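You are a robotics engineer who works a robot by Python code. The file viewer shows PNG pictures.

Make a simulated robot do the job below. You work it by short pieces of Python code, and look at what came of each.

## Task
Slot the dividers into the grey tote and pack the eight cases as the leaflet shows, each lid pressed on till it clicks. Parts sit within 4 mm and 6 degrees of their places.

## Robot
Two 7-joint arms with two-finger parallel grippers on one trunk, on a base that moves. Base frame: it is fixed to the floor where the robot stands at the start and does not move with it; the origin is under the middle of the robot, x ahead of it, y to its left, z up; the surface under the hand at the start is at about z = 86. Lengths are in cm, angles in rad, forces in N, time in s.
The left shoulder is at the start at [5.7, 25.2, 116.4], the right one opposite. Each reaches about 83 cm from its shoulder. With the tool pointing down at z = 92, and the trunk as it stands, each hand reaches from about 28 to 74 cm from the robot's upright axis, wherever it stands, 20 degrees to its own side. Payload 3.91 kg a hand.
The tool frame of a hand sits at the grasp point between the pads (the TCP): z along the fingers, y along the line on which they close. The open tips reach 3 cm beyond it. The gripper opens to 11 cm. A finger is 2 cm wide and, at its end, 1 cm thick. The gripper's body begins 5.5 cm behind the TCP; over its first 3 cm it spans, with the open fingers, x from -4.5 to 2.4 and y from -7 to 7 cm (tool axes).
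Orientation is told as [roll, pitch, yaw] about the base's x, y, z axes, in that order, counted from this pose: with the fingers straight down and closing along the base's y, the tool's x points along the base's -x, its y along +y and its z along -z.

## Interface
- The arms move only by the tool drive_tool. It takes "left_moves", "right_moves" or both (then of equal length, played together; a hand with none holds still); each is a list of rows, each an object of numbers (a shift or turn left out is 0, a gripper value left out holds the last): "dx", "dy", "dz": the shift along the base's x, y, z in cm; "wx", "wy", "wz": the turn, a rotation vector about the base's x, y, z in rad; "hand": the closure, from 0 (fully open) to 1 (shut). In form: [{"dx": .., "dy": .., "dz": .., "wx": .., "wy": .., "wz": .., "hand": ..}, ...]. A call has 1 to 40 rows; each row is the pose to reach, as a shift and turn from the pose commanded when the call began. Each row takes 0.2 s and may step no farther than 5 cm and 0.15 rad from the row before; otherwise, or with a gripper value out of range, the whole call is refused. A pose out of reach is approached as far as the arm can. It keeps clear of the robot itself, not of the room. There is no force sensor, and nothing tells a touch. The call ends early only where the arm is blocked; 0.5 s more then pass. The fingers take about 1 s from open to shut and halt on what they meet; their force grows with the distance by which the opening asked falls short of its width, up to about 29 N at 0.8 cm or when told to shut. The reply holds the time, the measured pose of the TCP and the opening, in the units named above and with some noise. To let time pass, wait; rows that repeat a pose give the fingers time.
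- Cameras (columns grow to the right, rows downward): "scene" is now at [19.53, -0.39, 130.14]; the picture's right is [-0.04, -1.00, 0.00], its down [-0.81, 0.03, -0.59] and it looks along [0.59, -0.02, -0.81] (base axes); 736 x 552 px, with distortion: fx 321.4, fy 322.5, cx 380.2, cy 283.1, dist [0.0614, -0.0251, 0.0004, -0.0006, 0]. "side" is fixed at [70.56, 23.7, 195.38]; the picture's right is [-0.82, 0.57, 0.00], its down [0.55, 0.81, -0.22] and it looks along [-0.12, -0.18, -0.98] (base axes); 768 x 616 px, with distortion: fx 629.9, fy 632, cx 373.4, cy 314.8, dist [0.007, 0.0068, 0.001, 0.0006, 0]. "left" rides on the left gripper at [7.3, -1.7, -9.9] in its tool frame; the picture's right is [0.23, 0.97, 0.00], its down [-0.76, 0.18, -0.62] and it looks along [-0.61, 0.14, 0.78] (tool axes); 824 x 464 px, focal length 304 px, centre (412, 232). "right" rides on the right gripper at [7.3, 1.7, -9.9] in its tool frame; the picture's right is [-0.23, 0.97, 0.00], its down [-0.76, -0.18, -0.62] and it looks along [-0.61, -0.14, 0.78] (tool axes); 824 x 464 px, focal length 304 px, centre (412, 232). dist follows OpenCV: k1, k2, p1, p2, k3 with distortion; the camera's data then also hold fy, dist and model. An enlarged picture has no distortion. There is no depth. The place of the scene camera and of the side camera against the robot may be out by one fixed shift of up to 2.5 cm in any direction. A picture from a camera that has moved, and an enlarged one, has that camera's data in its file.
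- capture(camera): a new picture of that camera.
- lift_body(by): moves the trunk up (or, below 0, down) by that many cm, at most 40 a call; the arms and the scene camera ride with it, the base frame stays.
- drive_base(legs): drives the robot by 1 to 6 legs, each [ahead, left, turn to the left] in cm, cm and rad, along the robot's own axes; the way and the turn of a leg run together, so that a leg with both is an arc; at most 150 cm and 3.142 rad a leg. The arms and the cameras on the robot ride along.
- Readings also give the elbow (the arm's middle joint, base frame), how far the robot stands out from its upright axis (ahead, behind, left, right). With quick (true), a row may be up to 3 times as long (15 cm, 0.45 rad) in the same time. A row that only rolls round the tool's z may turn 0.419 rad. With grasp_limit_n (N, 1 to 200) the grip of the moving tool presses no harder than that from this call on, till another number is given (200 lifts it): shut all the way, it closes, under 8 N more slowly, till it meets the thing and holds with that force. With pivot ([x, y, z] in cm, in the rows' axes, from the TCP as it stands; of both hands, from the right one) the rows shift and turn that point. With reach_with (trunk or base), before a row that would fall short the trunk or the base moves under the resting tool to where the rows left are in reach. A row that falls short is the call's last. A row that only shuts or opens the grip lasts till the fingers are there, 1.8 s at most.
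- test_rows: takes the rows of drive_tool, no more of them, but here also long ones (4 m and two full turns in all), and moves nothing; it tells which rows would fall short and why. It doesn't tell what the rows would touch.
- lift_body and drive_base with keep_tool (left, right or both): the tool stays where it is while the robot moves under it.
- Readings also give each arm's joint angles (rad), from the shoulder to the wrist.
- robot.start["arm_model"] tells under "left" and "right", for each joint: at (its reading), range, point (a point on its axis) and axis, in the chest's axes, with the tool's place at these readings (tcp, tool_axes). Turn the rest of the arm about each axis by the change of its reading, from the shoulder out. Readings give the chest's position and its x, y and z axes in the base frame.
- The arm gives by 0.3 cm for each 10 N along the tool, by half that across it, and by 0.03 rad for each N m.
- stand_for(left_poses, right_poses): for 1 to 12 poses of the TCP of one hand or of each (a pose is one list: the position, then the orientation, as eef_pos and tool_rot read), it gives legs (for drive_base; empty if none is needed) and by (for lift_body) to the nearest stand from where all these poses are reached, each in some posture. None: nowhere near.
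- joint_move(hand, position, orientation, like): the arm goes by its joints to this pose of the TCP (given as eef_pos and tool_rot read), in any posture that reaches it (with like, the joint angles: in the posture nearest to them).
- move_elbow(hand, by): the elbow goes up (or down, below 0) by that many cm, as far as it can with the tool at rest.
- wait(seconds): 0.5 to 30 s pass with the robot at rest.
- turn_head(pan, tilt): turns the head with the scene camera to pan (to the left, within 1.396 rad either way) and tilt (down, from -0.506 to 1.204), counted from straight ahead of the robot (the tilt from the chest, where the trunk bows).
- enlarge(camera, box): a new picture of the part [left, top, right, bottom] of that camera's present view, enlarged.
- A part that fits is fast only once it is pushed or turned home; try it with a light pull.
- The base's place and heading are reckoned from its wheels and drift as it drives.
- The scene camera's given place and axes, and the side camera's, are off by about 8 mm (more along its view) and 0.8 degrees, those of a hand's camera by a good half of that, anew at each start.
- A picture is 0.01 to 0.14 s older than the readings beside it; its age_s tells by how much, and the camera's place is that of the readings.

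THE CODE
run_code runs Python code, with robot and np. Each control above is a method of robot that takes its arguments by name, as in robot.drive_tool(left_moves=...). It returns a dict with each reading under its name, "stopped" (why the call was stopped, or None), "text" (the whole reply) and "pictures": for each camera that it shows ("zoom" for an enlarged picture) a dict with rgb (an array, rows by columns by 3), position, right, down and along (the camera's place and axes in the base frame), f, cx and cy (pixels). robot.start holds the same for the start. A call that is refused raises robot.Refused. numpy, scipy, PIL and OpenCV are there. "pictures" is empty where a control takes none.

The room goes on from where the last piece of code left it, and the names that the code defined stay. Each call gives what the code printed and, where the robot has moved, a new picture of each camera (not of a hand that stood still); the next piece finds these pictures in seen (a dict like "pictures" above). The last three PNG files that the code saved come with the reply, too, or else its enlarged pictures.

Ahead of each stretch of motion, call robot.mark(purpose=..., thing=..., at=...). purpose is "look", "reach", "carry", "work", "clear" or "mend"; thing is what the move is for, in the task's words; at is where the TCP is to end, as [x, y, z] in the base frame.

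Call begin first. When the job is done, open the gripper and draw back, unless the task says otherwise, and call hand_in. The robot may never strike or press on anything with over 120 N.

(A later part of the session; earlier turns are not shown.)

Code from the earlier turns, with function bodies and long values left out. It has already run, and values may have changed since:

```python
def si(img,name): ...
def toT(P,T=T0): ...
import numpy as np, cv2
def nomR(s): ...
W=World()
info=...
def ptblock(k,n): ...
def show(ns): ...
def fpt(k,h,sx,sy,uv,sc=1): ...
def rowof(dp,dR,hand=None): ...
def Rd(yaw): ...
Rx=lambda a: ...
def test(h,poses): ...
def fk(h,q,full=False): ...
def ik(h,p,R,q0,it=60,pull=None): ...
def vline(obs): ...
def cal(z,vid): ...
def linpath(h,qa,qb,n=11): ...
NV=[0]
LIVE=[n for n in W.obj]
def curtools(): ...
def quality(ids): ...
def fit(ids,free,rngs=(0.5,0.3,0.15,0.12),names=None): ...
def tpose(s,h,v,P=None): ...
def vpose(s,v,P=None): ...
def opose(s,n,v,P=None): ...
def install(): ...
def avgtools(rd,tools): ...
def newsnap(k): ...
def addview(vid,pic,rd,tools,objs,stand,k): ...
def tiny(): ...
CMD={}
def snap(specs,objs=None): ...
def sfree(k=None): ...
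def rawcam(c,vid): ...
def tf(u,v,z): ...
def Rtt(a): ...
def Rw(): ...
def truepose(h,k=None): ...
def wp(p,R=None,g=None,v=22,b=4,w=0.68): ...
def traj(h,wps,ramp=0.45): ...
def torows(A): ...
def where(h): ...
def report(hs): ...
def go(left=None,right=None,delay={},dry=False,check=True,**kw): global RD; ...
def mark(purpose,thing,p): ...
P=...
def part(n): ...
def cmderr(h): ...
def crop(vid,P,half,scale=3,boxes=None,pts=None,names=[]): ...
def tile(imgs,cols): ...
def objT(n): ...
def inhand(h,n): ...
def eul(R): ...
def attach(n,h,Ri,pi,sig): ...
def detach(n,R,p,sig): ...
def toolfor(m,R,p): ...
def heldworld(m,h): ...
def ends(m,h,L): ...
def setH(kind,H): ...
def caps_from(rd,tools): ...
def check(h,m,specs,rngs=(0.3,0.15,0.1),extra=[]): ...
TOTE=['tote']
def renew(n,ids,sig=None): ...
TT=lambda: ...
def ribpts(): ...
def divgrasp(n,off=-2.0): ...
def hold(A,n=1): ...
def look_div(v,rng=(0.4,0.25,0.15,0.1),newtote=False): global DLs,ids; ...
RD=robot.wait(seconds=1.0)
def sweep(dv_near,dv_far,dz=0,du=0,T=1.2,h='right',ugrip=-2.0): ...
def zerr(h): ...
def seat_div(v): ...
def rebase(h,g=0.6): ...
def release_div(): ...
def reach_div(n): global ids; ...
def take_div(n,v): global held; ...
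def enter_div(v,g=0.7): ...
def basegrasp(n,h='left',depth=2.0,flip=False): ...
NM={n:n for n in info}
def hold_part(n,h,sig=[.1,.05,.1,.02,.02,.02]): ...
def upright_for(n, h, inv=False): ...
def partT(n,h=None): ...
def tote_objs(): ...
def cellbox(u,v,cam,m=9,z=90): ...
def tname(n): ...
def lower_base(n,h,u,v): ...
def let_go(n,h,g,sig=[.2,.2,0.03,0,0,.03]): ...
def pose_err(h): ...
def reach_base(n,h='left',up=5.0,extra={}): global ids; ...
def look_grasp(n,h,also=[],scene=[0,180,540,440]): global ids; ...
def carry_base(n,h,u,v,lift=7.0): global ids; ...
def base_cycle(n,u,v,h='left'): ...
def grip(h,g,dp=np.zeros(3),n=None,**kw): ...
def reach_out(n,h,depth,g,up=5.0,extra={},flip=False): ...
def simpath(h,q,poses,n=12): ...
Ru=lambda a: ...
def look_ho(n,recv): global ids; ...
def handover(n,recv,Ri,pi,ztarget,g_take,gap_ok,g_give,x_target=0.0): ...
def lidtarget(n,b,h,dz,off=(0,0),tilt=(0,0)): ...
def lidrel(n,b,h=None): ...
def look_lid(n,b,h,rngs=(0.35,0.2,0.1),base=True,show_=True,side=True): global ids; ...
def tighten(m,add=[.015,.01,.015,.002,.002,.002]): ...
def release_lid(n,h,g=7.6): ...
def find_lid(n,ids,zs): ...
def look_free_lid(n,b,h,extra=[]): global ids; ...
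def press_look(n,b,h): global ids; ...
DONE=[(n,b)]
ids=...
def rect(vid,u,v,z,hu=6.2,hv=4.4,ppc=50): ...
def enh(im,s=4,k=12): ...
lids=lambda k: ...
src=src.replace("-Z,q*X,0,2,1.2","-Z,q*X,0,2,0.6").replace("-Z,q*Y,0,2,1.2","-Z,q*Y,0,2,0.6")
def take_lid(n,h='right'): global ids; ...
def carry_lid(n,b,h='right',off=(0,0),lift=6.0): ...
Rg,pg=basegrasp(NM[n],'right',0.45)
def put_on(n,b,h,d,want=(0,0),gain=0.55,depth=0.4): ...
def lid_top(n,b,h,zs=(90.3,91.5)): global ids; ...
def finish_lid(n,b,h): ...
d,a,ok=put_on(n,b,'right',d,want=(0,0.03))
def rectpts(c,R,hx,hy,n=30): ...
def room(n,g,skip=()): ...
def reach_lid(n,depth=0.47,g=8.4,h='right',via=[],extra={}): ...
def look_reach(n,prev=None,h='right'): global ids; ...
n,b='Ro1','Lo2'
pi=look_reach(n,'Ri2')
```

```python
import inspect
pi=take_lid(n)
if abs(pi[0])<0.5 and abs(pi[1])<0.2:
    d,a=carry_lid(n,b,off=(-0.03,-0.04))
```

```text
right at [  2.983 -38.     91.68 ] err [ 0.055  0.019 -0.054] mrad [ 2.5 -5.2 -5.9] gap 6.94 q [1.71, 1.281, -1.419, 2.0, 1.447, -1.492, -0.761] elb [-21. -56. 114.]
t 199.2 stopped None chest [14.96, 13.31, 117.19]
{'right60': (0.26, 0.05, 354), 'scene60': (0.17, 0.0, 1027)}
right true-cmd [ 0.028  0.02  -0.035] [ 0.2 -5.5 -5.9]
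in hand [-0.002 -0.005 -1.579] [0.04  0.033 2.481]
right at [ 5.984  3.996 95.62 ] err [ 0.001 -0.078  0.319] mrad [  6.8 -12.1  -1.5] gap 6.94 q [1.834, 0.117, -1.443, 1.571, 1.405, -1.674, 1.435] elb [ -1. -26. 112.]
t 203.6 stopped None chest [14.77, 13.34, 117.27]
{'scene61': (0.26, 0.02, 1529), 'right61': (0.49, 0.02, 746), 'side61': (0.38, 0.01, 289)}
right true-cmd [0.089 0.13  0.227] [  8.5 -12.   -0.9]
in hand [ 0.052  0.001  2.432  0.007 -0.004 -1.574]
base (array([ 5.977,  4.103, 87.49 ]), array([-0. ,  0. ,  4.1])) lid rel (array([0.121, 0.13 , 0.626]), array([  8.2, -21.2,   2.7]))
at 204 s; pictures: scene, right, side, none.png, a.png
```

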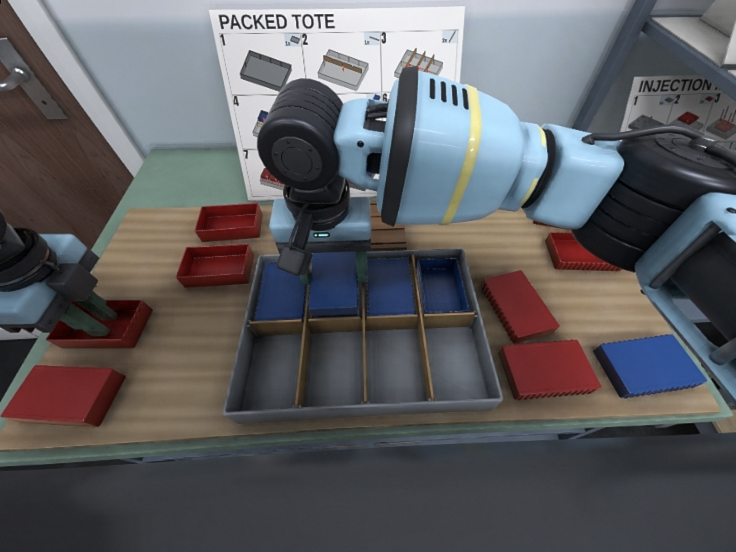

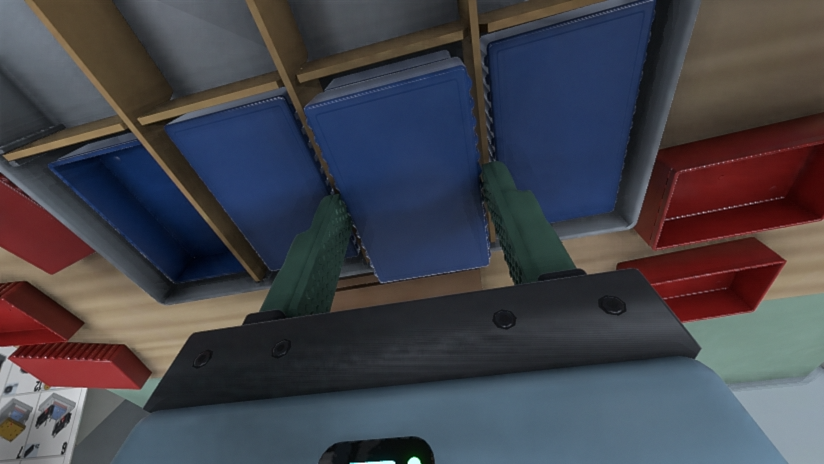

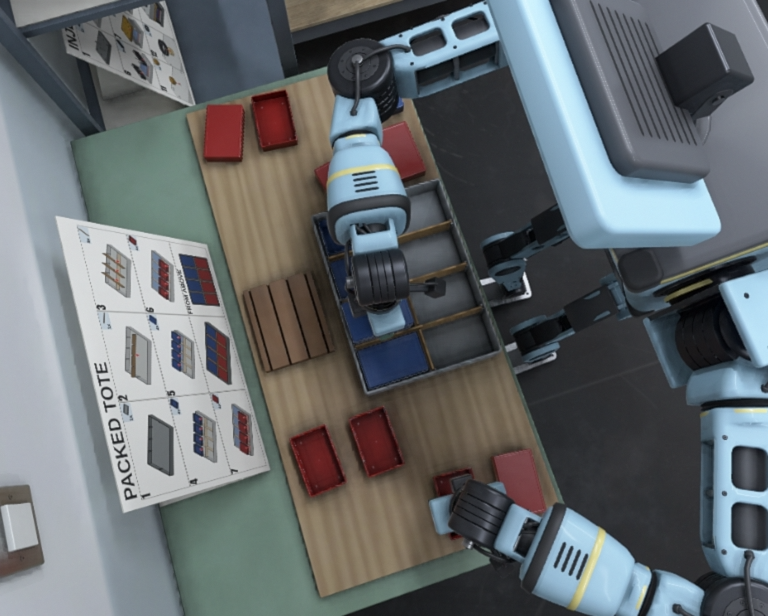

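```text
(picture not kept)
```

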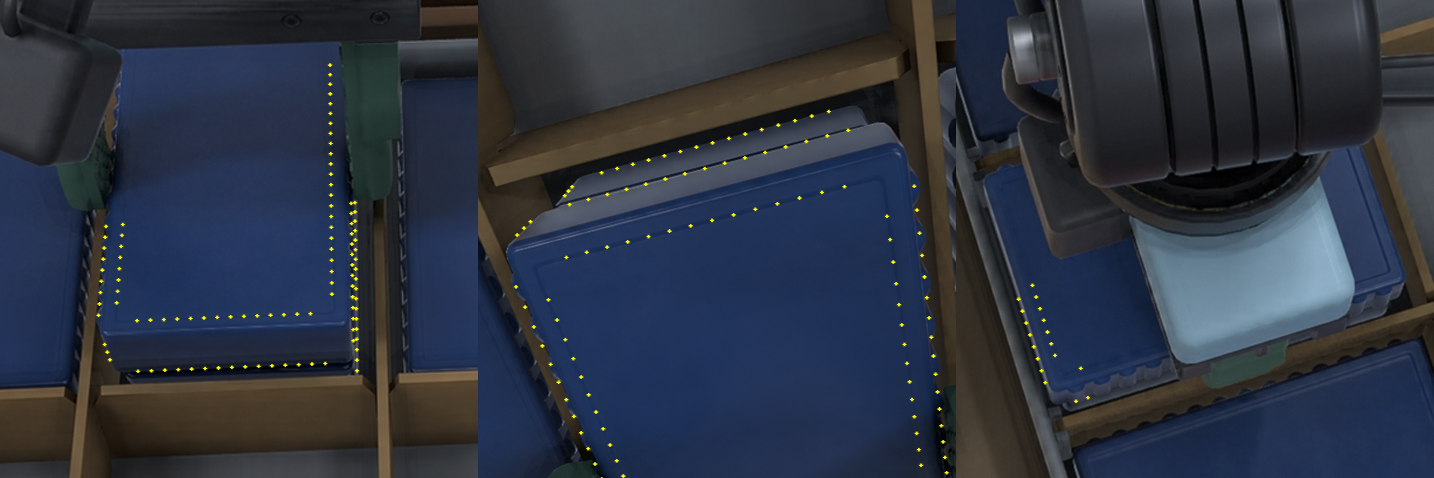

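```python
c=tf(11.3,7.7,91.2)
ids2=snap([('side',cellbox(11.3,7.7,'side',3),6),('scene',[270,230,380,310],6),('right',[420,200,560,310],5)])
fit(ids2,sfree(),rngs=(0.3,0.15))
si(tile([crop(k,c,2.2,8,names=[]) for k in ids2]+[crop(k,c,2.2,8,names=[NM[n],TOTE[0]]) for k in ids2],3),'a.png')
print(lidrel(n,b,'right'))
print({k:v for k,v in W.P.items() if k.startswith('d_')})
```

```text
{'side62': (0.44, 0.0, 309), 'scene62': (0.38, 0.05, 332), 'right62': (0.71, 0.18, 83)}
(array([0.062, 0.125, 0.711]), array([  6.8, -20.5,   3. ]))
{'d_base': array([ 6.404, 10.093,  2.847,  0.189,  0.198,  0.081]), 'd_lid': array([ 6.544, 10.672,  2.12 ,  0.12 ,  0.12 ,  0.081,  0.108,  5.79 ,  9.853]), 'd_tote': array([24.028, 32.847,  4.434,  0.358,  0.193,  8.085,  0.47 ,  0.26 ,  0.42 ,  3.95 ]), 'd_board': array([41.865, 89.768]), 'd_long': array([ 0.3  , 31.856,  3.791,  8.094,  0.408]), 'd_short': array([ 0.311, 23.09 ,  3.822,  0.   ,  0.396]), 'd_finger': array([0.994, 3.022, 1.056, 0.085, 0.051]), 'd_rack': array([11.8, 15.2,  1.4])}
at 204 s; pictures: none.png
```

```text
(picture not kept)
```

View /tmp/a.png

```text
The path /tmp/a.png does not exist. Please provide a valid path.
```

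```python
si(tile([crop(k,c,2.2,8,names=[]) for k in ids2]+[crop(k,c,2.2,8,names=[NM[n],TOTE[0]]) for k in ids2],3),'b.png')
```

```text
at 204 s; pictures: none, as the robot has not moved
```

```python
si(tile([crop(k,c,2.2,2.2,names=[]) for k in ids2]+[crop(k,c,2.2,2.2,names=[NM[n],TOTE[0]]) for k in ids2],3),'b.png')
```

```text
at 204 s; pictures: b.png
```

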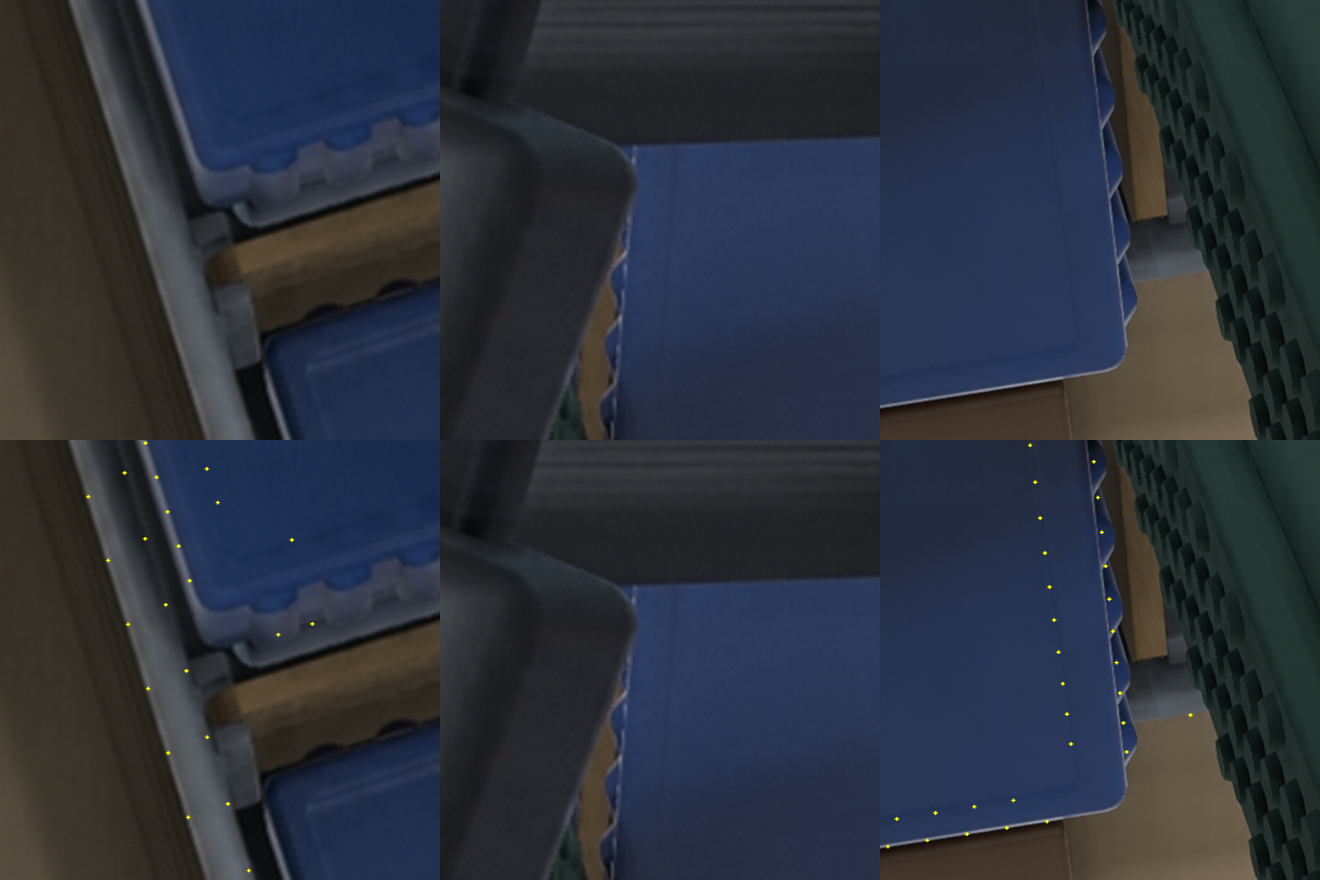

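```python
pc=CMD['right'][1]; pt=pc+Rw()@[-0.05,-0.11,0.45]
mark('mend',tname(n),pt)
go(right=hold(traj('right',[wp(pc+[0,0,0.4],v=1.5,b=0.05),wp(pt,v=1)]),1))
d,a=look_lid(n,b,'right',base=False)
```

```text
right at [ 5.748  3.843 95.63 ] err [-0.185 -0.122 -0.121] mrad [ 0.7 -1.2 -2.5] gap 6.94 q [1.838, 0.117, -1.442, 1.574, 1.414, -1.686, 1.44] elb [ -1. -26. 112.]
t 204.5 stopped None chest [14.89, 13.31, 117.27]
{'scene63': (0.26, 0.01, 1505), 'right63': (0.5, 0.02, 731), 'side63': (0.4, 0.0, 289)}
right true-cmd [-0.016  0.055 -0.1  ] [-0.1 -2.  -3.8]
in hand [ 0.045  0.002  2.433  0.009 -0.004 -1.575]
base (array([ 5.977,  4.103, 87.49 ]), array([-0. ,  0. ,  4.1])) lid rel (array([-0.068, -0.095,  0.749]), array([ -0.7, -13. ,   0.4]))
at 205 s; pictures: scene, side, none.png, a.png
```

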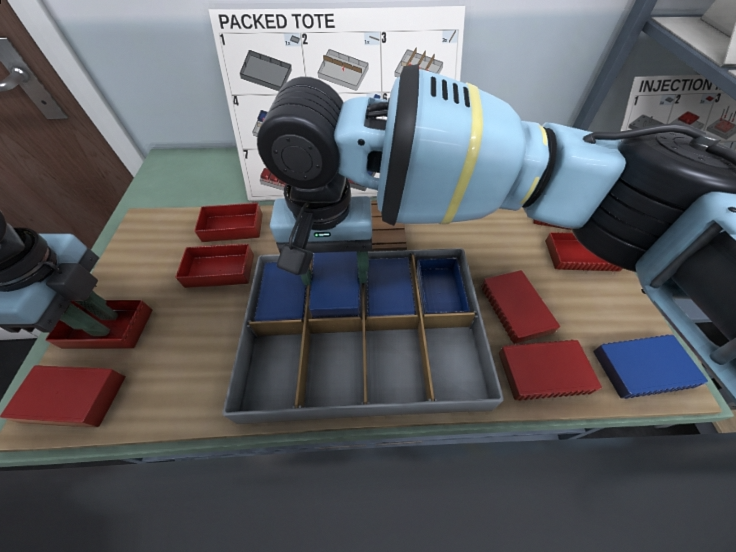

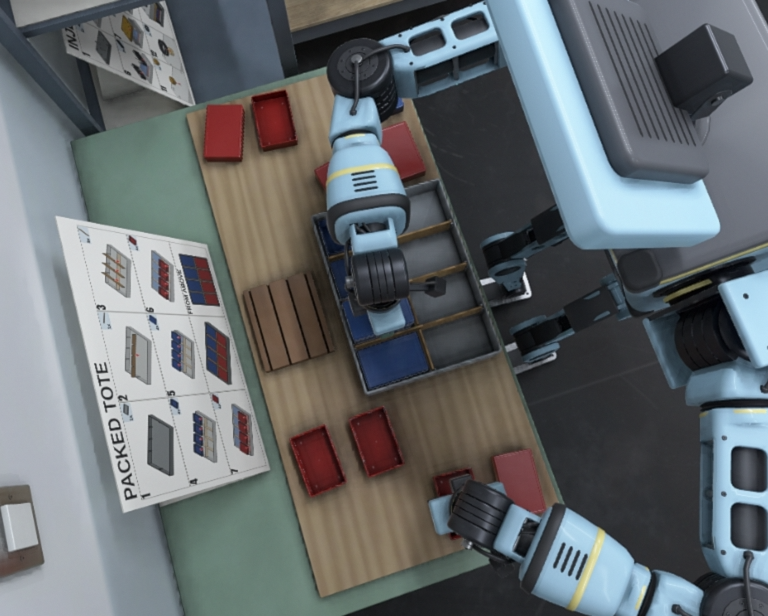

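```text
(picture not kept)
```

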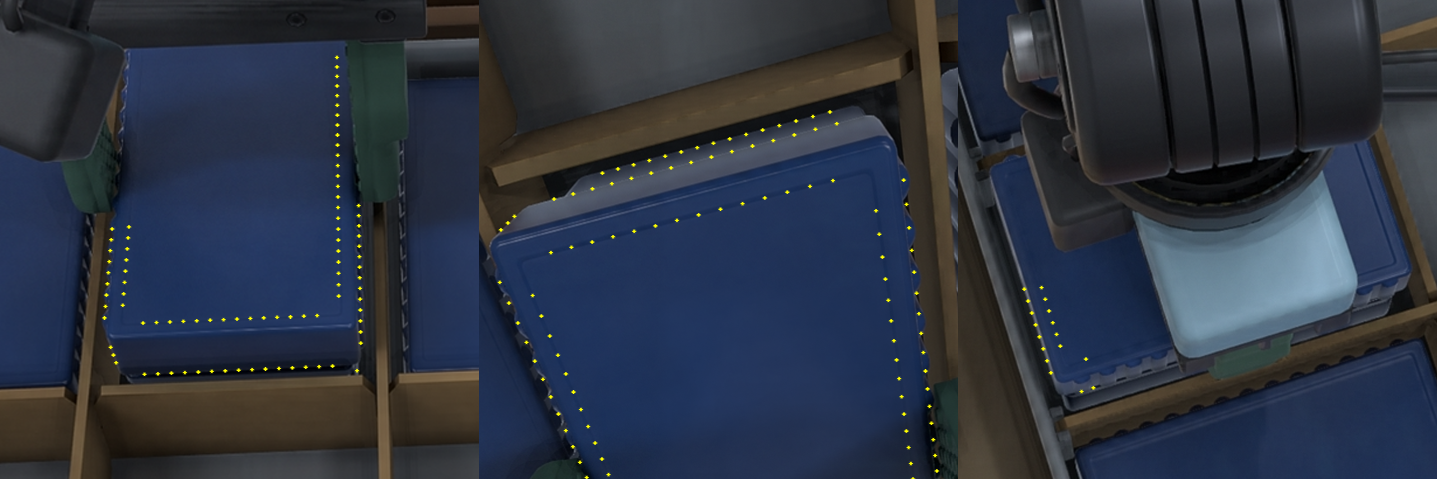

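```python
mark('carry',tname(n),CMD['right'][1]-[0,0,1.1])
d,a,ok=put_on(n,b,'right',d,want=(-0.02,-0.06),gain=0.5)
print(ok)
```

```text
right at [ 5.978  3.911 94.87 ] err [ 0.021 -0.071  0.267] mrad [ 0.7  2.8 -5.5] gap 6.94 q [1.824, 0.117, -1.449, 1.562, 1.405, -1.677, 1.428] elb [ -1. -25. 111.]
t 206.0 stopped None chest [14.87, 13.31, 117.29]
{'scene64': (0.25, 0.02, 1493), 'right64': (0.47, 0.03, 737)}
right true-cmd [0.077 0.023 0.259] [ 0.7  3.8 -2.6]
in hand [ 0.046  0.002  2.44   0.002 -0.004 -1.575]
base (array([ 5.977,  4.103, 87.49 ]), array([-0. ,  0. ,  4.1])) lid rel (array([ 0.005, -0.105, -0.048]), array([0.1, 0.2, 1.4]))
False
at 206 s; pictures: scene, right, side, none.png, a.png
```

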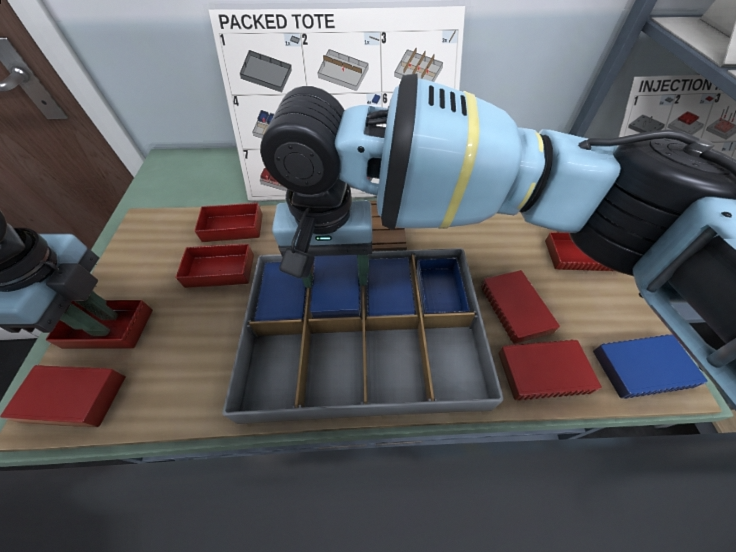

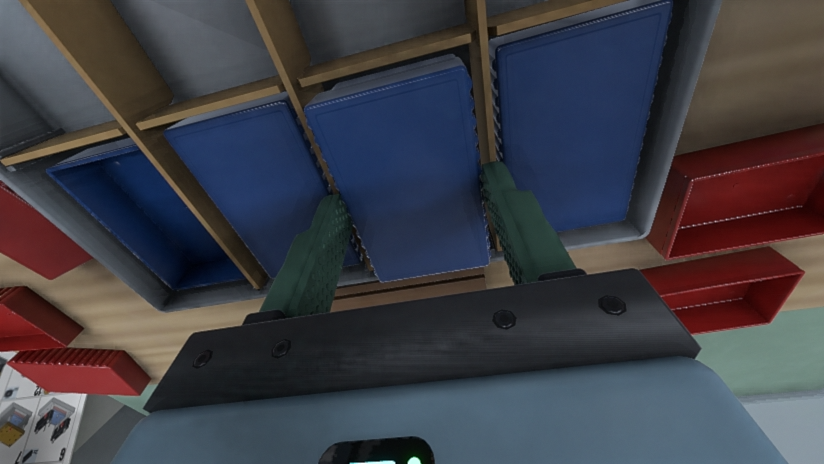

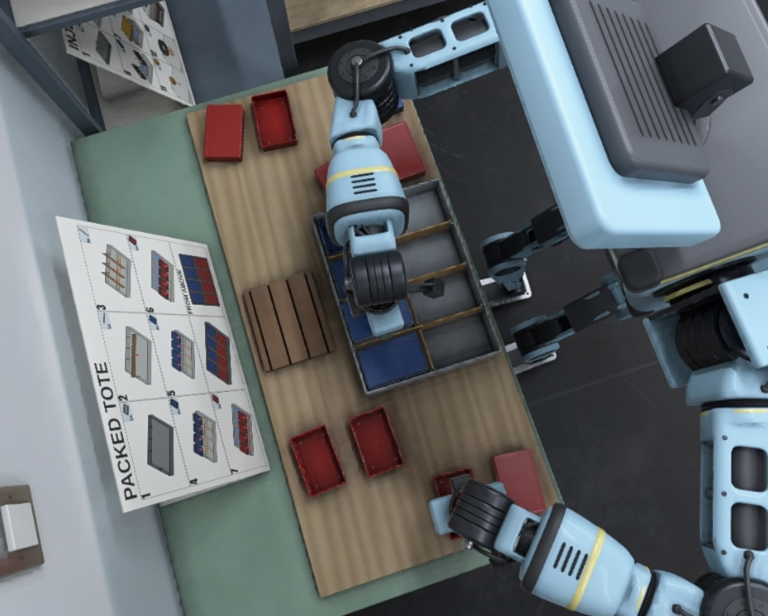

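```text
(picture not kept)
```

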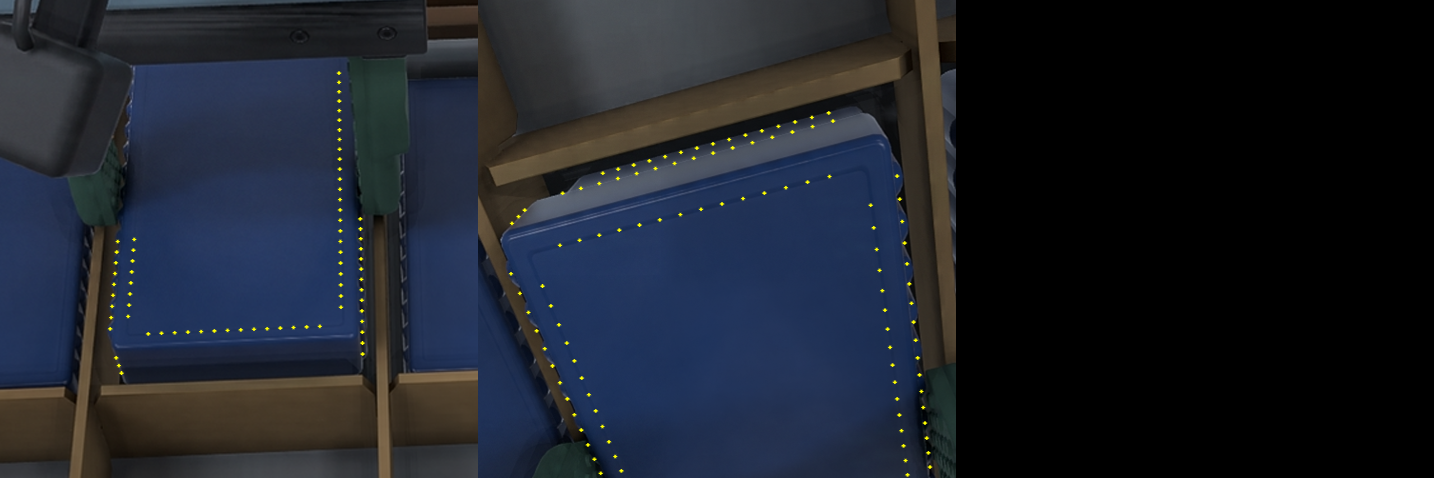

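```python
pc=CMD['right'][1]; sh=Rw()@[-0.02,0.09,0]
go(right=hold(traj('right',[wp(pc+[0,0,0.3],v=1.5,b=0.02),wp(pc+[0,0,0.3]+sh,v=0.5,b=0.02),wp(pc+sh-[0,0,0.1],v=1)]),1))
d,a=look_lid(n,b,'right',base=False,side=False,rngs=(0.25,0.12))
```

```text
right at [ 5.977  4.056 94.86 ] err [ 0.039 -0.016  0.357] mrad [ 6.7  2.8 -3.5] gap 6.94 q [1.836, 0.12, -1.463, 1.567, 1.417, -1.658, 1.436] elb [ -1. -25. 111.]
t 207.2 stopped None chest [14.87, 13.3, 117.22]
{'scene65': (0.26, 0.02, 1496), 'right65': (0.46, 0.03, 706)}
right true-cmd [0.052 0.006 0.312] [ 7.2  2.7 -4.8]
in hand [ 0.044 -0.001  2.441  0.002 -0.004 -1.575]
base (array([ 5.977,  4.103, 87.49 ]), array([-0. ,  0. ,  4.1])) lid rel (array([-0.033, -0.006, -0.096]), array([ 6.3, -0.7, -0.7]))
at 207 s; pictures: scene, side, none.png, a.png
```

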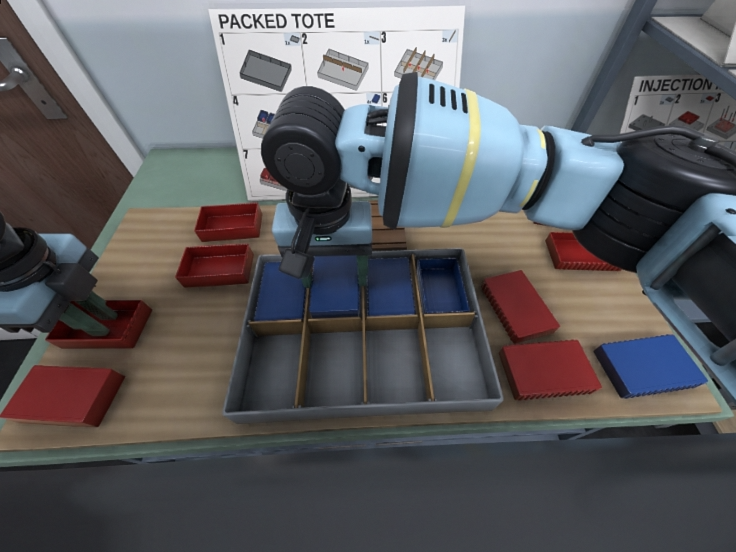

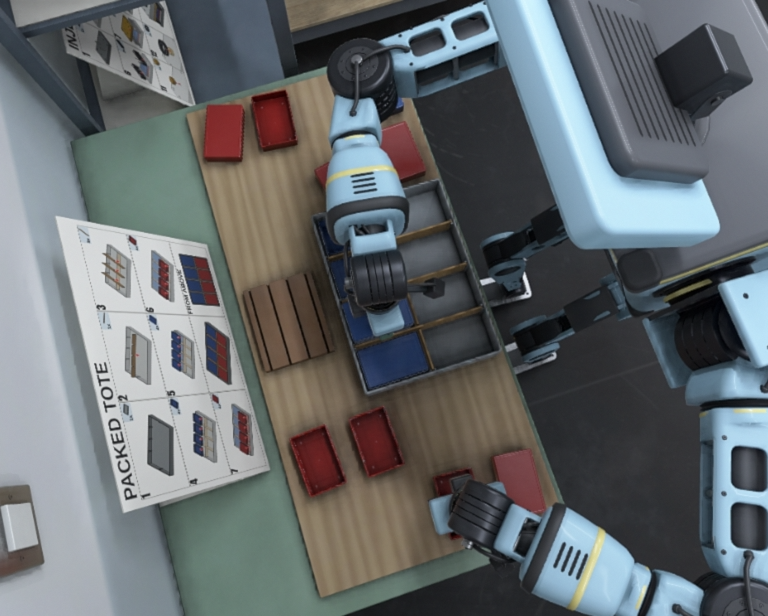

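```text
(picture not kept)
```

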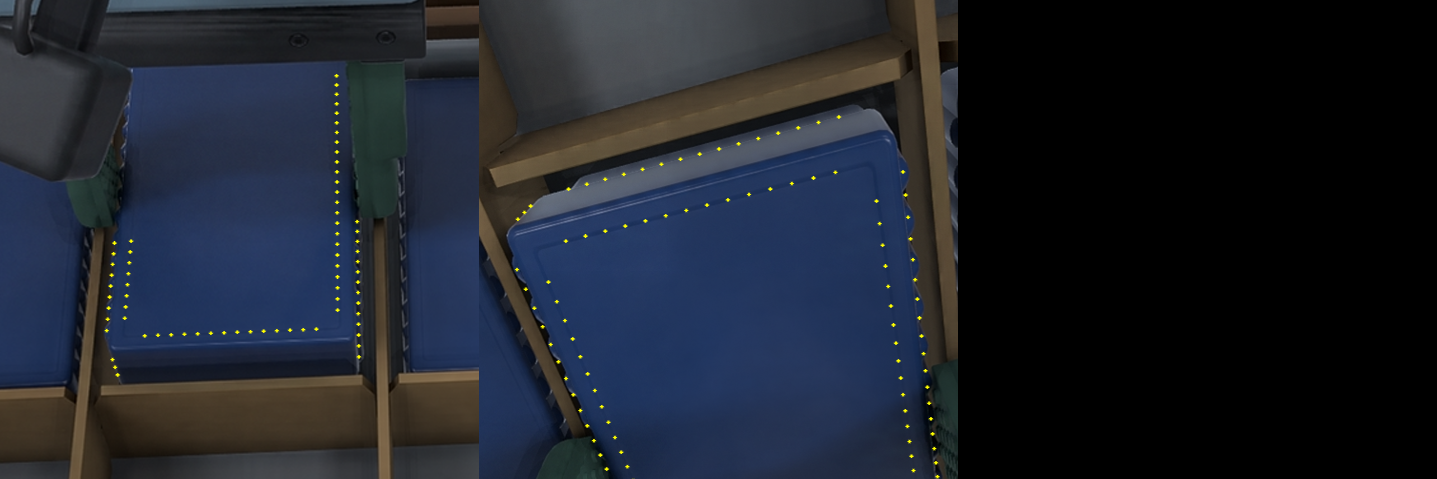

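```python
c=partT(b)[0]
ids=snap([('side',cellbox(c[0],c[1],'side',8),6),('scene',[280,230,400,340],6),('right',[270,20,520,160],5)])
old=NM[b]
NM[b]=renew(NM[b],ids,[.2,.2,0,0,0,.03])
fit(ids,sfree()+['o_'+NM[n],'o_'+NM[b]],rngs=(0.25,0.12))
print(partT(old),partT(NM[b]) if False else partT(b),lidrel(n,b,'right'))
P=[(ids[0],tf(9,7.4,90.3),3),(ids[0],tf(3,7.4,90.3),3),(ids[2],tf(0.8,6,89.5),2.5),(ids[2],tf(0.8,2,89.5),2.5)]
si(tile([enh(crop(k,p,hf,2.2)) for k,p,hf in P]+[crop(k,p,hf,2.2,names=[NM[n],NM[b]]) for k,p,hf in P],4),'a.png')
```

```text
{'side66': (0.62, 0.03, 182), 'scene66': (0.31, 0.03, 426), 'right66': (0.36, 0.04, 187)}
Traceback (most recent call last):
  File "code90", line 6, in <module>
    print(partT(old),partT(NM[b]) if False else partT(b),lidrel(n,b,'right'))
          ~~~~~^^^^^
  File "code60", line 15, in partT
    R,p=heldworld(NM[n],h) if h else objT(NM[n]); Rl=Rw().T@R; s=np.sign(Rl[2,2]); y=Rl[:,1]*np.sign(Rl[0,1])
                                          ~~^^^
KeyError: 'Lo2.73'
at 207 s; pictures: none.png
```

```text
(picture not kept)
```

```python
print(partT(b),lidrel(n,b,'right'))
P=[(ids[0],tf(9,7.4,90.3),3),(ids[0],tf(3,7.4,90.3),3),(ids[2],tf(0.8,6,89.5),2.5),(ids[2],tf(0.8,2,89.5),2.5)]
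si(tile([enh(crop(k,p,hf,2.2)) for k,p,hf in P]+[crop(k,p,hf,2.2,names=[NM[n],NM[b]]) for k,p,hf in P],4),'a.png')
```

```text
(array([ 5.977,  4.103, 87.49 ]), array([-0. ,  0. ,  4.1])) (array([-0.055, -0.015, -0.108]), array([ 6.2,  5.4, -1.5]))
at 207 s; pictures: a.png
```

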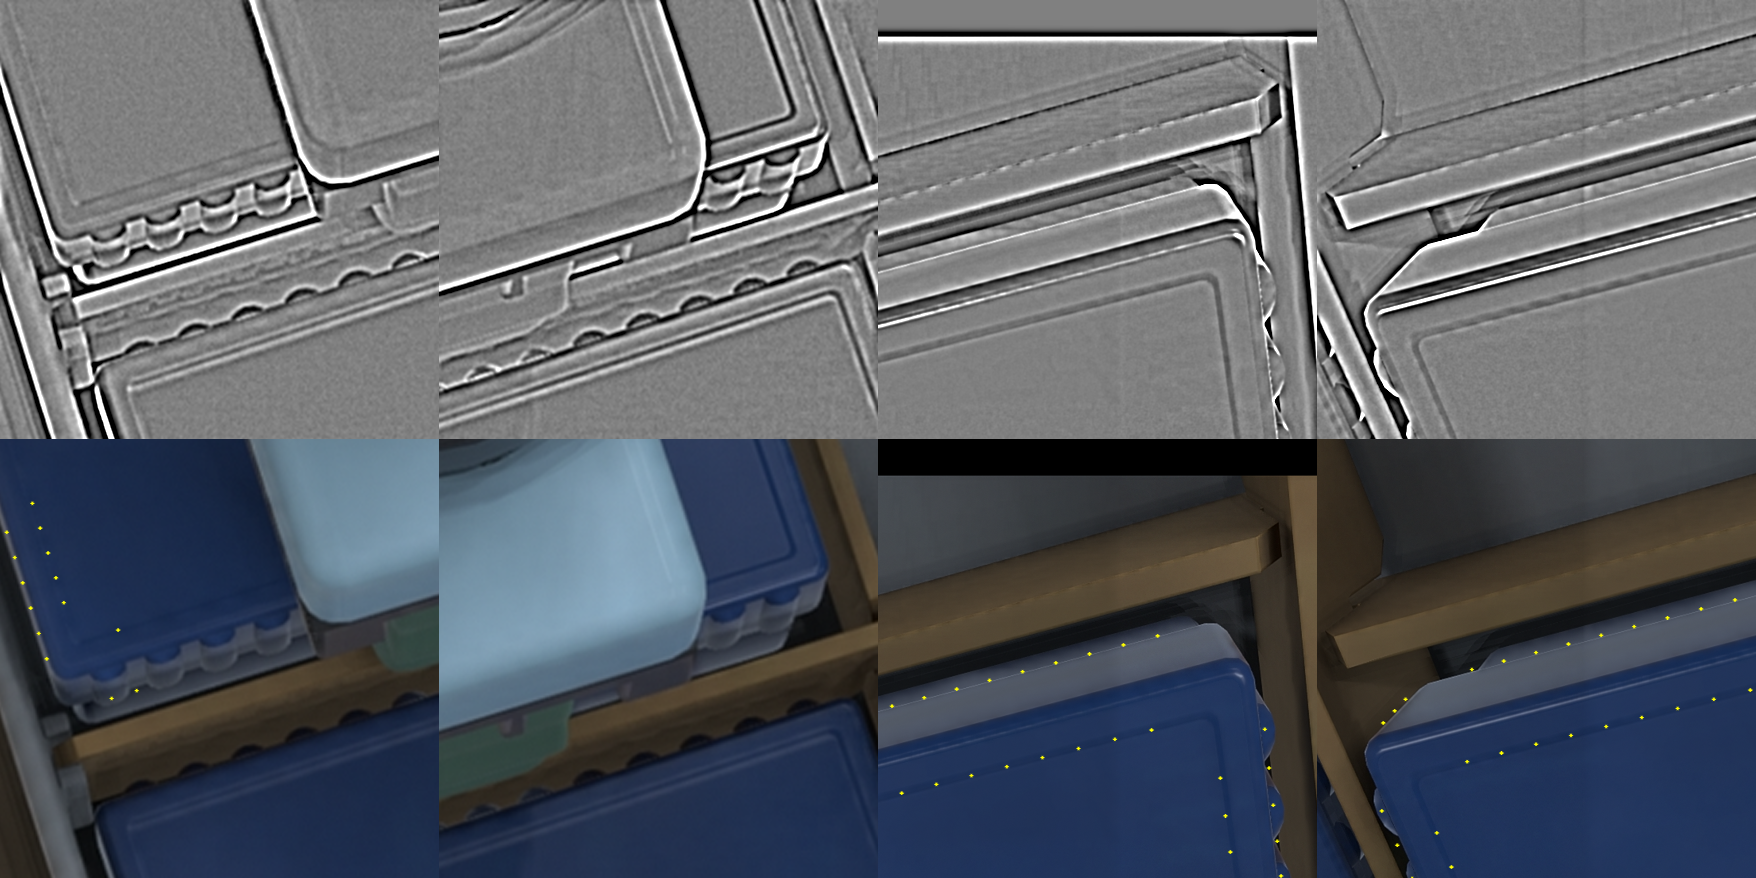

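```python
Rb,pb=objT(NM[b]); db=W.P['d_base']
def basepts(nm,z,step=0.5):
    Rb,pb=objT(nm); w,l=db[0]/2,db[1]/2; Q=[]
    for y in np.arange(-l+0.3,l-0.29,(2*l-0.6)/16): Q+= [[w,y,z],[-w,y,z]]
    for x in np.arange(-w+0.3,w-0.29,(2*w-0.6)/10): Q+= [[x,l,z],[x,-l,z]]
    return [pb+Rb@np.array(q) for q in Q]
pts=basepts(NM[b],0.05)
print([k for k in W.views if k.startswith('side')][-8:])
ims=[]
for k in ['side61','side63','side66']:
    ims.append(crop(k,tf(10,7.3,88.5),2,2.6,pts=pts[::1]))
for k in ['right63','right65','right66']:
    ims.append(np.clip(crop(k,tf(0.9,4.1,88.5),4.2,2.6,pts=pts).astype(float)*1.8,0,255))
si(tile(ims,3),'a.png')
```

```text
['side52', 'side53', 'side55', 'side59', 'side61', 'side62', 'side63', 'side66']
at 207 s; pictures: a.png
```

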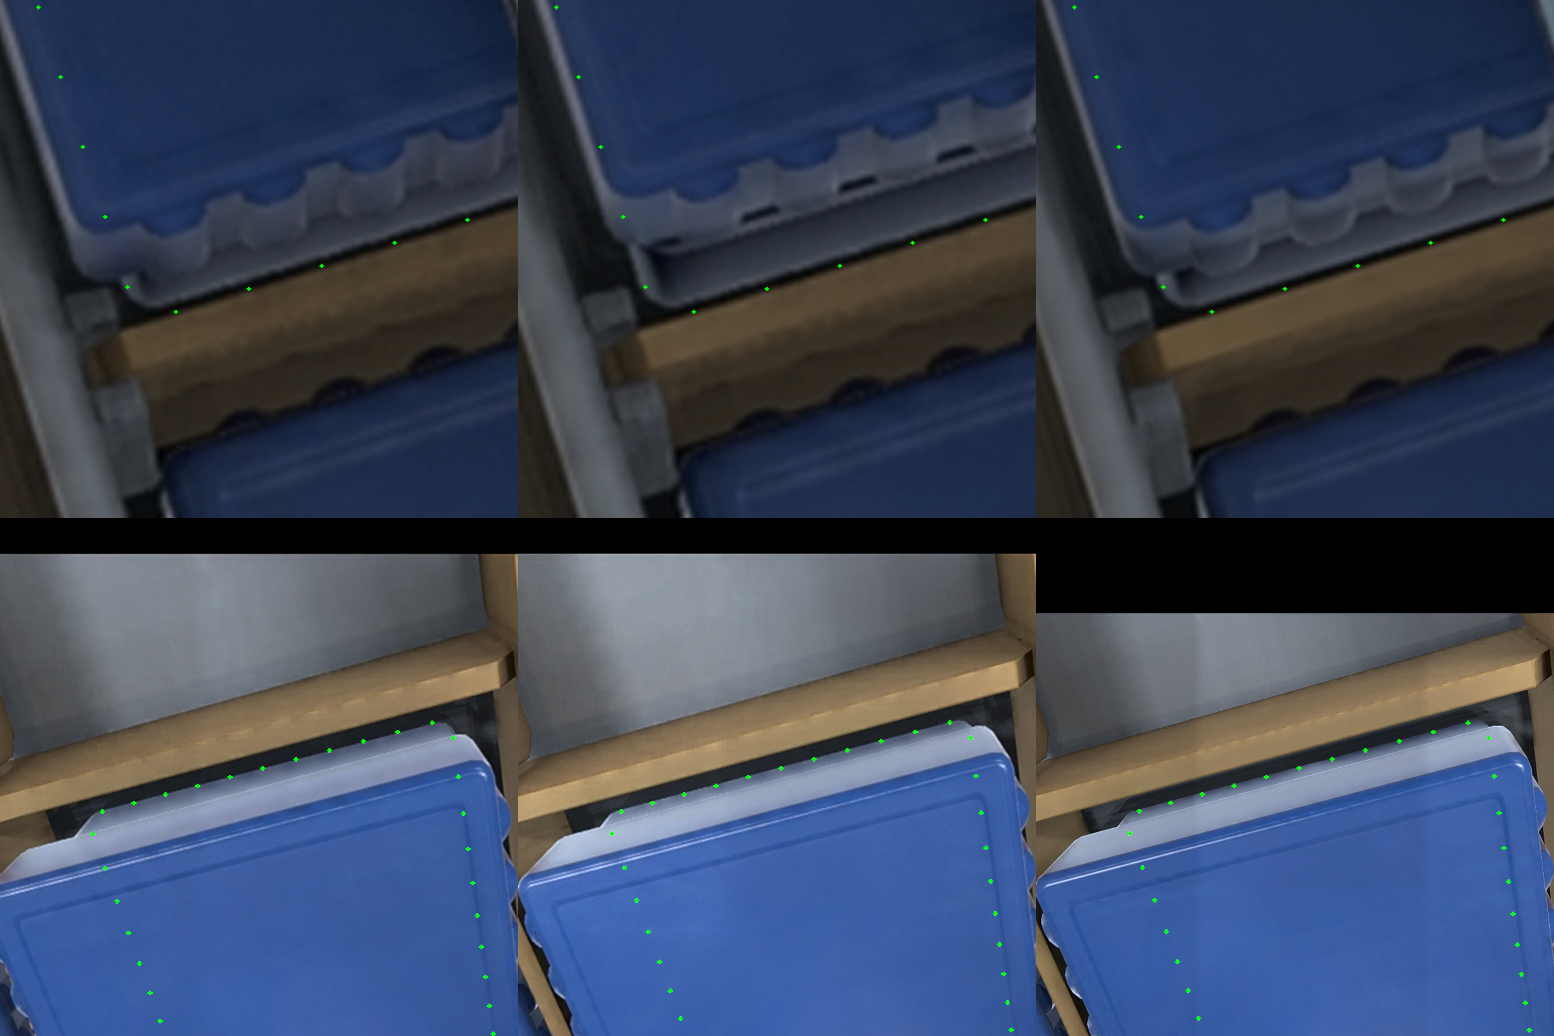

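```python
print([ (k,W.views[k]['objs']) for k in ['right63']] if 'objs' in W.views['right63'] else W.views['right63'].keys())
for k in [q for q in W.P if q.startswith('o_Lo2') or q.startswith('o_Ro1') or q.startswith('o_Lo3') or q.startswith('o_Ri3') or q.startswith('o_Ri2') or q.startswith('o_Li0')]:
    try:
        R,p=objT(k[2:]); print(k,toT(p,TT()).round(3),W.P[k].round(3))
    except Exception as e: print(k,W.P[k].round(3))
```

```text
[('right63', ['board', 'Li2', 'Li3', 'Lo0', 'Lo1', 'Ri0', 'Ro0', 'Ro2', 'Ro3', 'rack', 'fleft', 'fright', 'DL.61', 'D1.63', 'D2.64', 'D3.65', 'Lo2.73', 'Li1.80', 'Ri1.85', 'Ri3.93', 'Ri2.100', 'tote.101', 'Ro1.103'])]
o_Li0 [-7.601 23.996 87.111] [48.848 27.76  87.111  0.     0.    -0.167]
o_Lo2 [12.553 37.572 87.109] [72.055 34.966 87.109  0.     0.    -0.219]
o_Lo3 [22.639 37.581 87.123] [81.717 32.074 87.123  0.     0.    -0.254]
o_Ri2 [ 12.976 -24.51   89.217] [ 54.606 -24.615  89.217   3.142   0.     -0.237]
o_Ri3 [ 23.125 -24.487  87.131] [ 64.333 -27.512  87.131   0.      0.     -0.324]
o_Ro1 [  2.928 -38.019  89.21 ] [ 41.097 -34.664  89.21    3.142   0.     -0.377]
o_Lo3.66 [20.191 39.39  87.123] [79.893 34.511 87.123  0.     0.    -0.24 ]
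o_Lo3.67 [20.189 39.404 87.123] [79.896 34.525 87.123  0.     0.    -0.241]
o_Lo3.68 [20.178 39.422 87.157] [79.89  34.545 87.157  0.006  0.003 -0.241]
o_Lo3.69 [-46.339 -16.616   3.875] [ 0.067  0.004  3.875 -3.141 -0.007  1.571]
o_Lo3.70 [ 5.778 -4.001 87.501] [53.61  -2.902 87.501  0.     0.     1.281]
o_Lo2.71 [12.531 37.542 87.109] [72.025 34.943 87.109  0.     0.    -0.219]
o_Lo2.72 [-46.373 -16.629   3.896] [ 0.031  0.001  3.896 -3.136 -0.003  1.573]
o_Lo2.73 [ 5.977  4.103 87.49 ] [56.132  4.802 87.49   0.     0.     1.283]
o_Li0.74 [-7.595 24.027 87.111] [48.863 27.788 87.111  0.     0.    -0.165]
o_Li0.75 [-46.417 -16.642   3.892] [-0.015  0.002  3.892  3.141 -0.005  1.572]
o_Li0.76 [ 5.977 12.09  87.499] [58.429 12.452 87.499  0.     0.     1.277]
o_Ri3.81 [ 23.078 -24.479  87.12 ] [ 64.29  -27.49   87.12    0.      0.     -0.322]
o_Ri3.82 [-46.523 -16.717   3.93 ] [-0.138 -0.04   3.93   3.139  0.002 -1.567]
o_Ri3.83 [-46.512 -16.704   2.374] [-0.124 -0.03   2.374 -0.005 -0.005  1.566]
o_Lo3.84 [ 5.778 -4.001 87.501] [53.61  -2.902 87.501  0.     0.     1.281]
o_Ri2.86 [ 12.969 -24.518  89.249] [ 54.597 -24.621  89.249   3.142   0.     -0.235]
o_Lo3.87 [ 5.778 -4.001 87.501] [53.61  -2.902 87.501  0.     0.     1.281]
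o_Ri3.88 [ 5.84  -3.955 92.03 ] [53.683 -2.876 92.03   3.14   0.001  1.277]
o_Ri3.89 [ 5.85  -3.933 90.997] [53.699 -2.857 90.997  3.162  0.02   1.277]
o_Ri3.90 [ 5.893 -3.953 90.494] [53.734 -2.889 90.494 -3.141  0.009  1.283]
o_Ri3.91 [ 5.873 -4.029 90.591] [53.694 -2.956 90.591 -3.139  0.002  1.278]
o_Ri2.92 [ 14.268 -24.382  89.249] [ 55.881 -24.864  89.249   3.142  -0.     -0.237]
o_Ri3.93 [ 5.848 -4.011 90.597] [53.675 -2.932 90.597  3.147  0.037  1.277]
o_Ri2.94 [ 14.26  -24.383  89.247] [ 55.873 -24.862  89.247   3.142   0.003  -0.234]
o_Ri2.95 [-46.335 -16.616   2.595] [ 0.07   0.003  2.595 -0.005 -0.004 -1.572]
o_Ri2.96 [ 5.896 12.124 92.105] [58.361 12.508 92.105  3.138  0.007 -1.861]
o_Ri2.97 [ 5.934 12.135 90.876] [58.4   12.507 90.876  3.177  0.009 -1.845]
o_Ri2.98 [ 5.94  12.126 90.645] [58.403 12.498 90.645 -3.122  0.019 -1.847]
o_Ro1.99 [  2.954 -38.032  89.21 ] [ 41.119 -34.683  89.21    3.142   0.     -0.375]
o_Ri2.100 [ 5.906 12.106 90.566] [58.366 12.488 90.566 -3.139  0.015 -1.847]
o_Ro1.102 [  2.933 -38.036  89.218] [ 41.097 -34.681  89.218   3.14   -0.001  -0.375]
o_Ro1.103 [-46.357 -16.64    2.47 ] [ 0.043 -0.013  2.47  -0.004 -0.006 -1.573]
o_Lo2.104 [ 5.977  4.103 87.49 ] [56.132  4.802 87.49   0.     0.     1.283]
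at 207 s; pictures: none, as the robot has not moved
```

```python
tmp=detach('Lo2.73',*objT('Lo2.73'),[.2,.2,0,0,0,.03])
LIVE[:]=[NM['Lo2'] if q==tmp else q for q in LIVE]
print(LIVE)
vs=['right61','right63','scene61','scene63','side63']
for k in vs:
    v=W.views[k]; v['objs']=[tmp if q=='Lo2.73' else q for q in v['objs']]; W.meas.pop((k,'Lo2.73'),None)
fit(vs,['o_'+tmp],rngs=(0.15,0.1),names=[tmp])
print(toT(objT(tmp)[1],TT()),W.P['o_'+tmp], [(k,len(W.meas[(k,tmp)]['uv']) if (k,tmp) in W.meas and W.meas[(k,tmp)] is not None and 'uv' in W.meas[(k,tmp)] else None) for k in vs])
ims=[]
for k in ['right61','right63']:
    pts=basepts('Lo2.73',0.05)+basepts('Lo2.73',2.8)+basepts('Lo2.73',1.4)
    for vv in (7,1.2):
        ims.append(np.clip(crop(k,tf(0.9,vv,89.3),1.8,3,pts=pts,names=[tmp]).astype(float)*1.8,0,255))
si(tile(ims,2),'a.png')
```

```text
Traceback (most recent call last):
  File "code94", line 1, in <module>
    tmp=detach('Lo2.73',*objT('Lo2.73'),[.2,.2,0,0,0,.03])
  File "code32", line 7, in detach
    m=n.split('.')[0]+'.%d'%len(W.obj); W.obj[m]=dict(kind=W.obj[n]['kind']); W.par('o_'+m,np.r_[p,eul(R)],sig); LIVE.remove(n); LIVE.append(m); return m
                                                                                                                 ~~~~~~~~~~~^^^
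ValueError: list.remove(x): x not in list
at 207 s; pictures: none, as the robot has not moved
```

```python
tmp=list(W.obj)[-1]; print(tmp,LIVE)
vs=['right61','right63','scene61','scene63','side63']
for k in vs:
    v=W.views[k]; v['objs']=[tmp if q=='Lo2.73' else q for q in v['objs']]; W.meas.pop((k,'Lo2.73'),None)
fit(vs,['o_'+tmp],rngs=(0.15,0.1),names=[tmp])
print(toT(objT(tmp)[1],TT()),W.P['o_'+tmp])
ims=[]
for k in ['right61','right63']:
    pts=basepts('Lo2.73',0.05)+basepts('Lo2.73',2.8)+basepts('Lo2.73',1.4)
    for vv in (7,1.2):
        ims.append(np.clip(crop(k,tf(0.9,vv,89.3),1.8,3,pts=pts,names=[tmp]).astype(float)*1.8,0,255))
si(tile(ims,2),'a.png')
```

```text
Lo2.105 ['board', 'Li2', 'Li3', 'Lo0', 'Lo1', 'Ri0', 'Ro0', 'Ro2', 'Ro3', 'rack', 'fleft', 'fright', 'DL.61', 'D1.63', 'D2.64', 'D3.65', 'Li1.80', 'Ri1.85', 'Ri3.93', 'Ri2.100', 'tote.101', 'Ro1.103', 'Lo2.104']
{'right61': (0.52, 0.04, 746), 'right63': (0.53, 0.05, 731), 'scene61': (0.26, 0.01, 1511), 'scene63': (0.26, 0.01, 1505), 'side63': (0.41, 0.0, 289)}
[ 5.958  4.103 87.49 ] [56.114  4.808 87.49   0.     0.     1.278]
at 207 s; pictures: a.png
```

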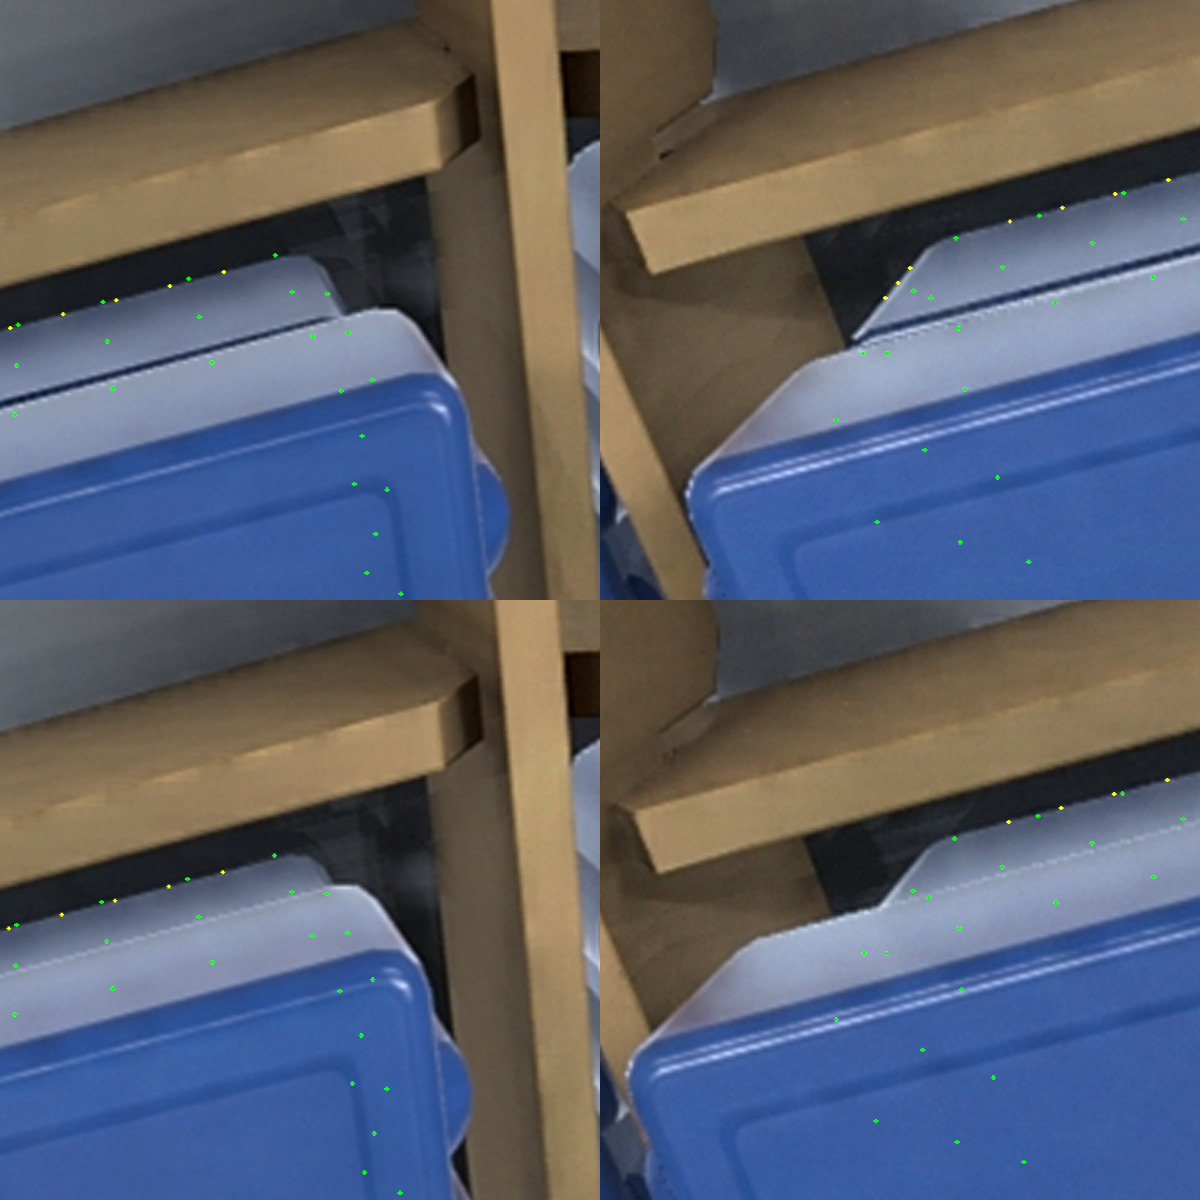

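```python
ids=snap([('left',[200,0,650,310],3),('scene',[0,230,260,440],3)])
NM['Lo1']=renew(NM['Lo1'],ids); fit(ids,sfree()+['o_'+NM['Lo1']],rngs=(0.35,0.15,0.1))
print(inhand('left',NM['Lo1'])[1])
def nearpts(nm,zs,sg=None):
    Rb,pb=objT(nm); w,l=db[0]/2,db[1]/2; s=-np.sign((Rw().T@Rb[:,1])[0]) if sg is None else sg
    return [pb+Rb@np.array([x,s*l,z]) for z in zs for x in np.linspace(-2.8,2.8,15)]
ims=[]
for k,nm in (('right61','Lo2.73'),(ids[0],NM['Lo1'])):
    pts=nearpts(nm,[0.0,2.85]); cc=np.mean(pts,0)
    ims.append(np.clip(crop(k,cc,1.2,3.5,pts=pts).astype(float)*1.8,0,255))
    print(toT(W.vpose(W.views[k])[1],TT()),toT(cc,TT()))
si(tile(ims,2),'a.png')
```

```text
{'left67': (0.27, 0.14, 224), 'scene67': (0.14, 0.01, 495)}
[ 0.134 -0.087  3.963]
[ -1.98    6.066 105.613] [ 0.931  4.082 88.915]
[  1.477  44.587 100.714] [ 2.196 32.494 88.531]
at 207 s; pictures: none.png, a.png
```

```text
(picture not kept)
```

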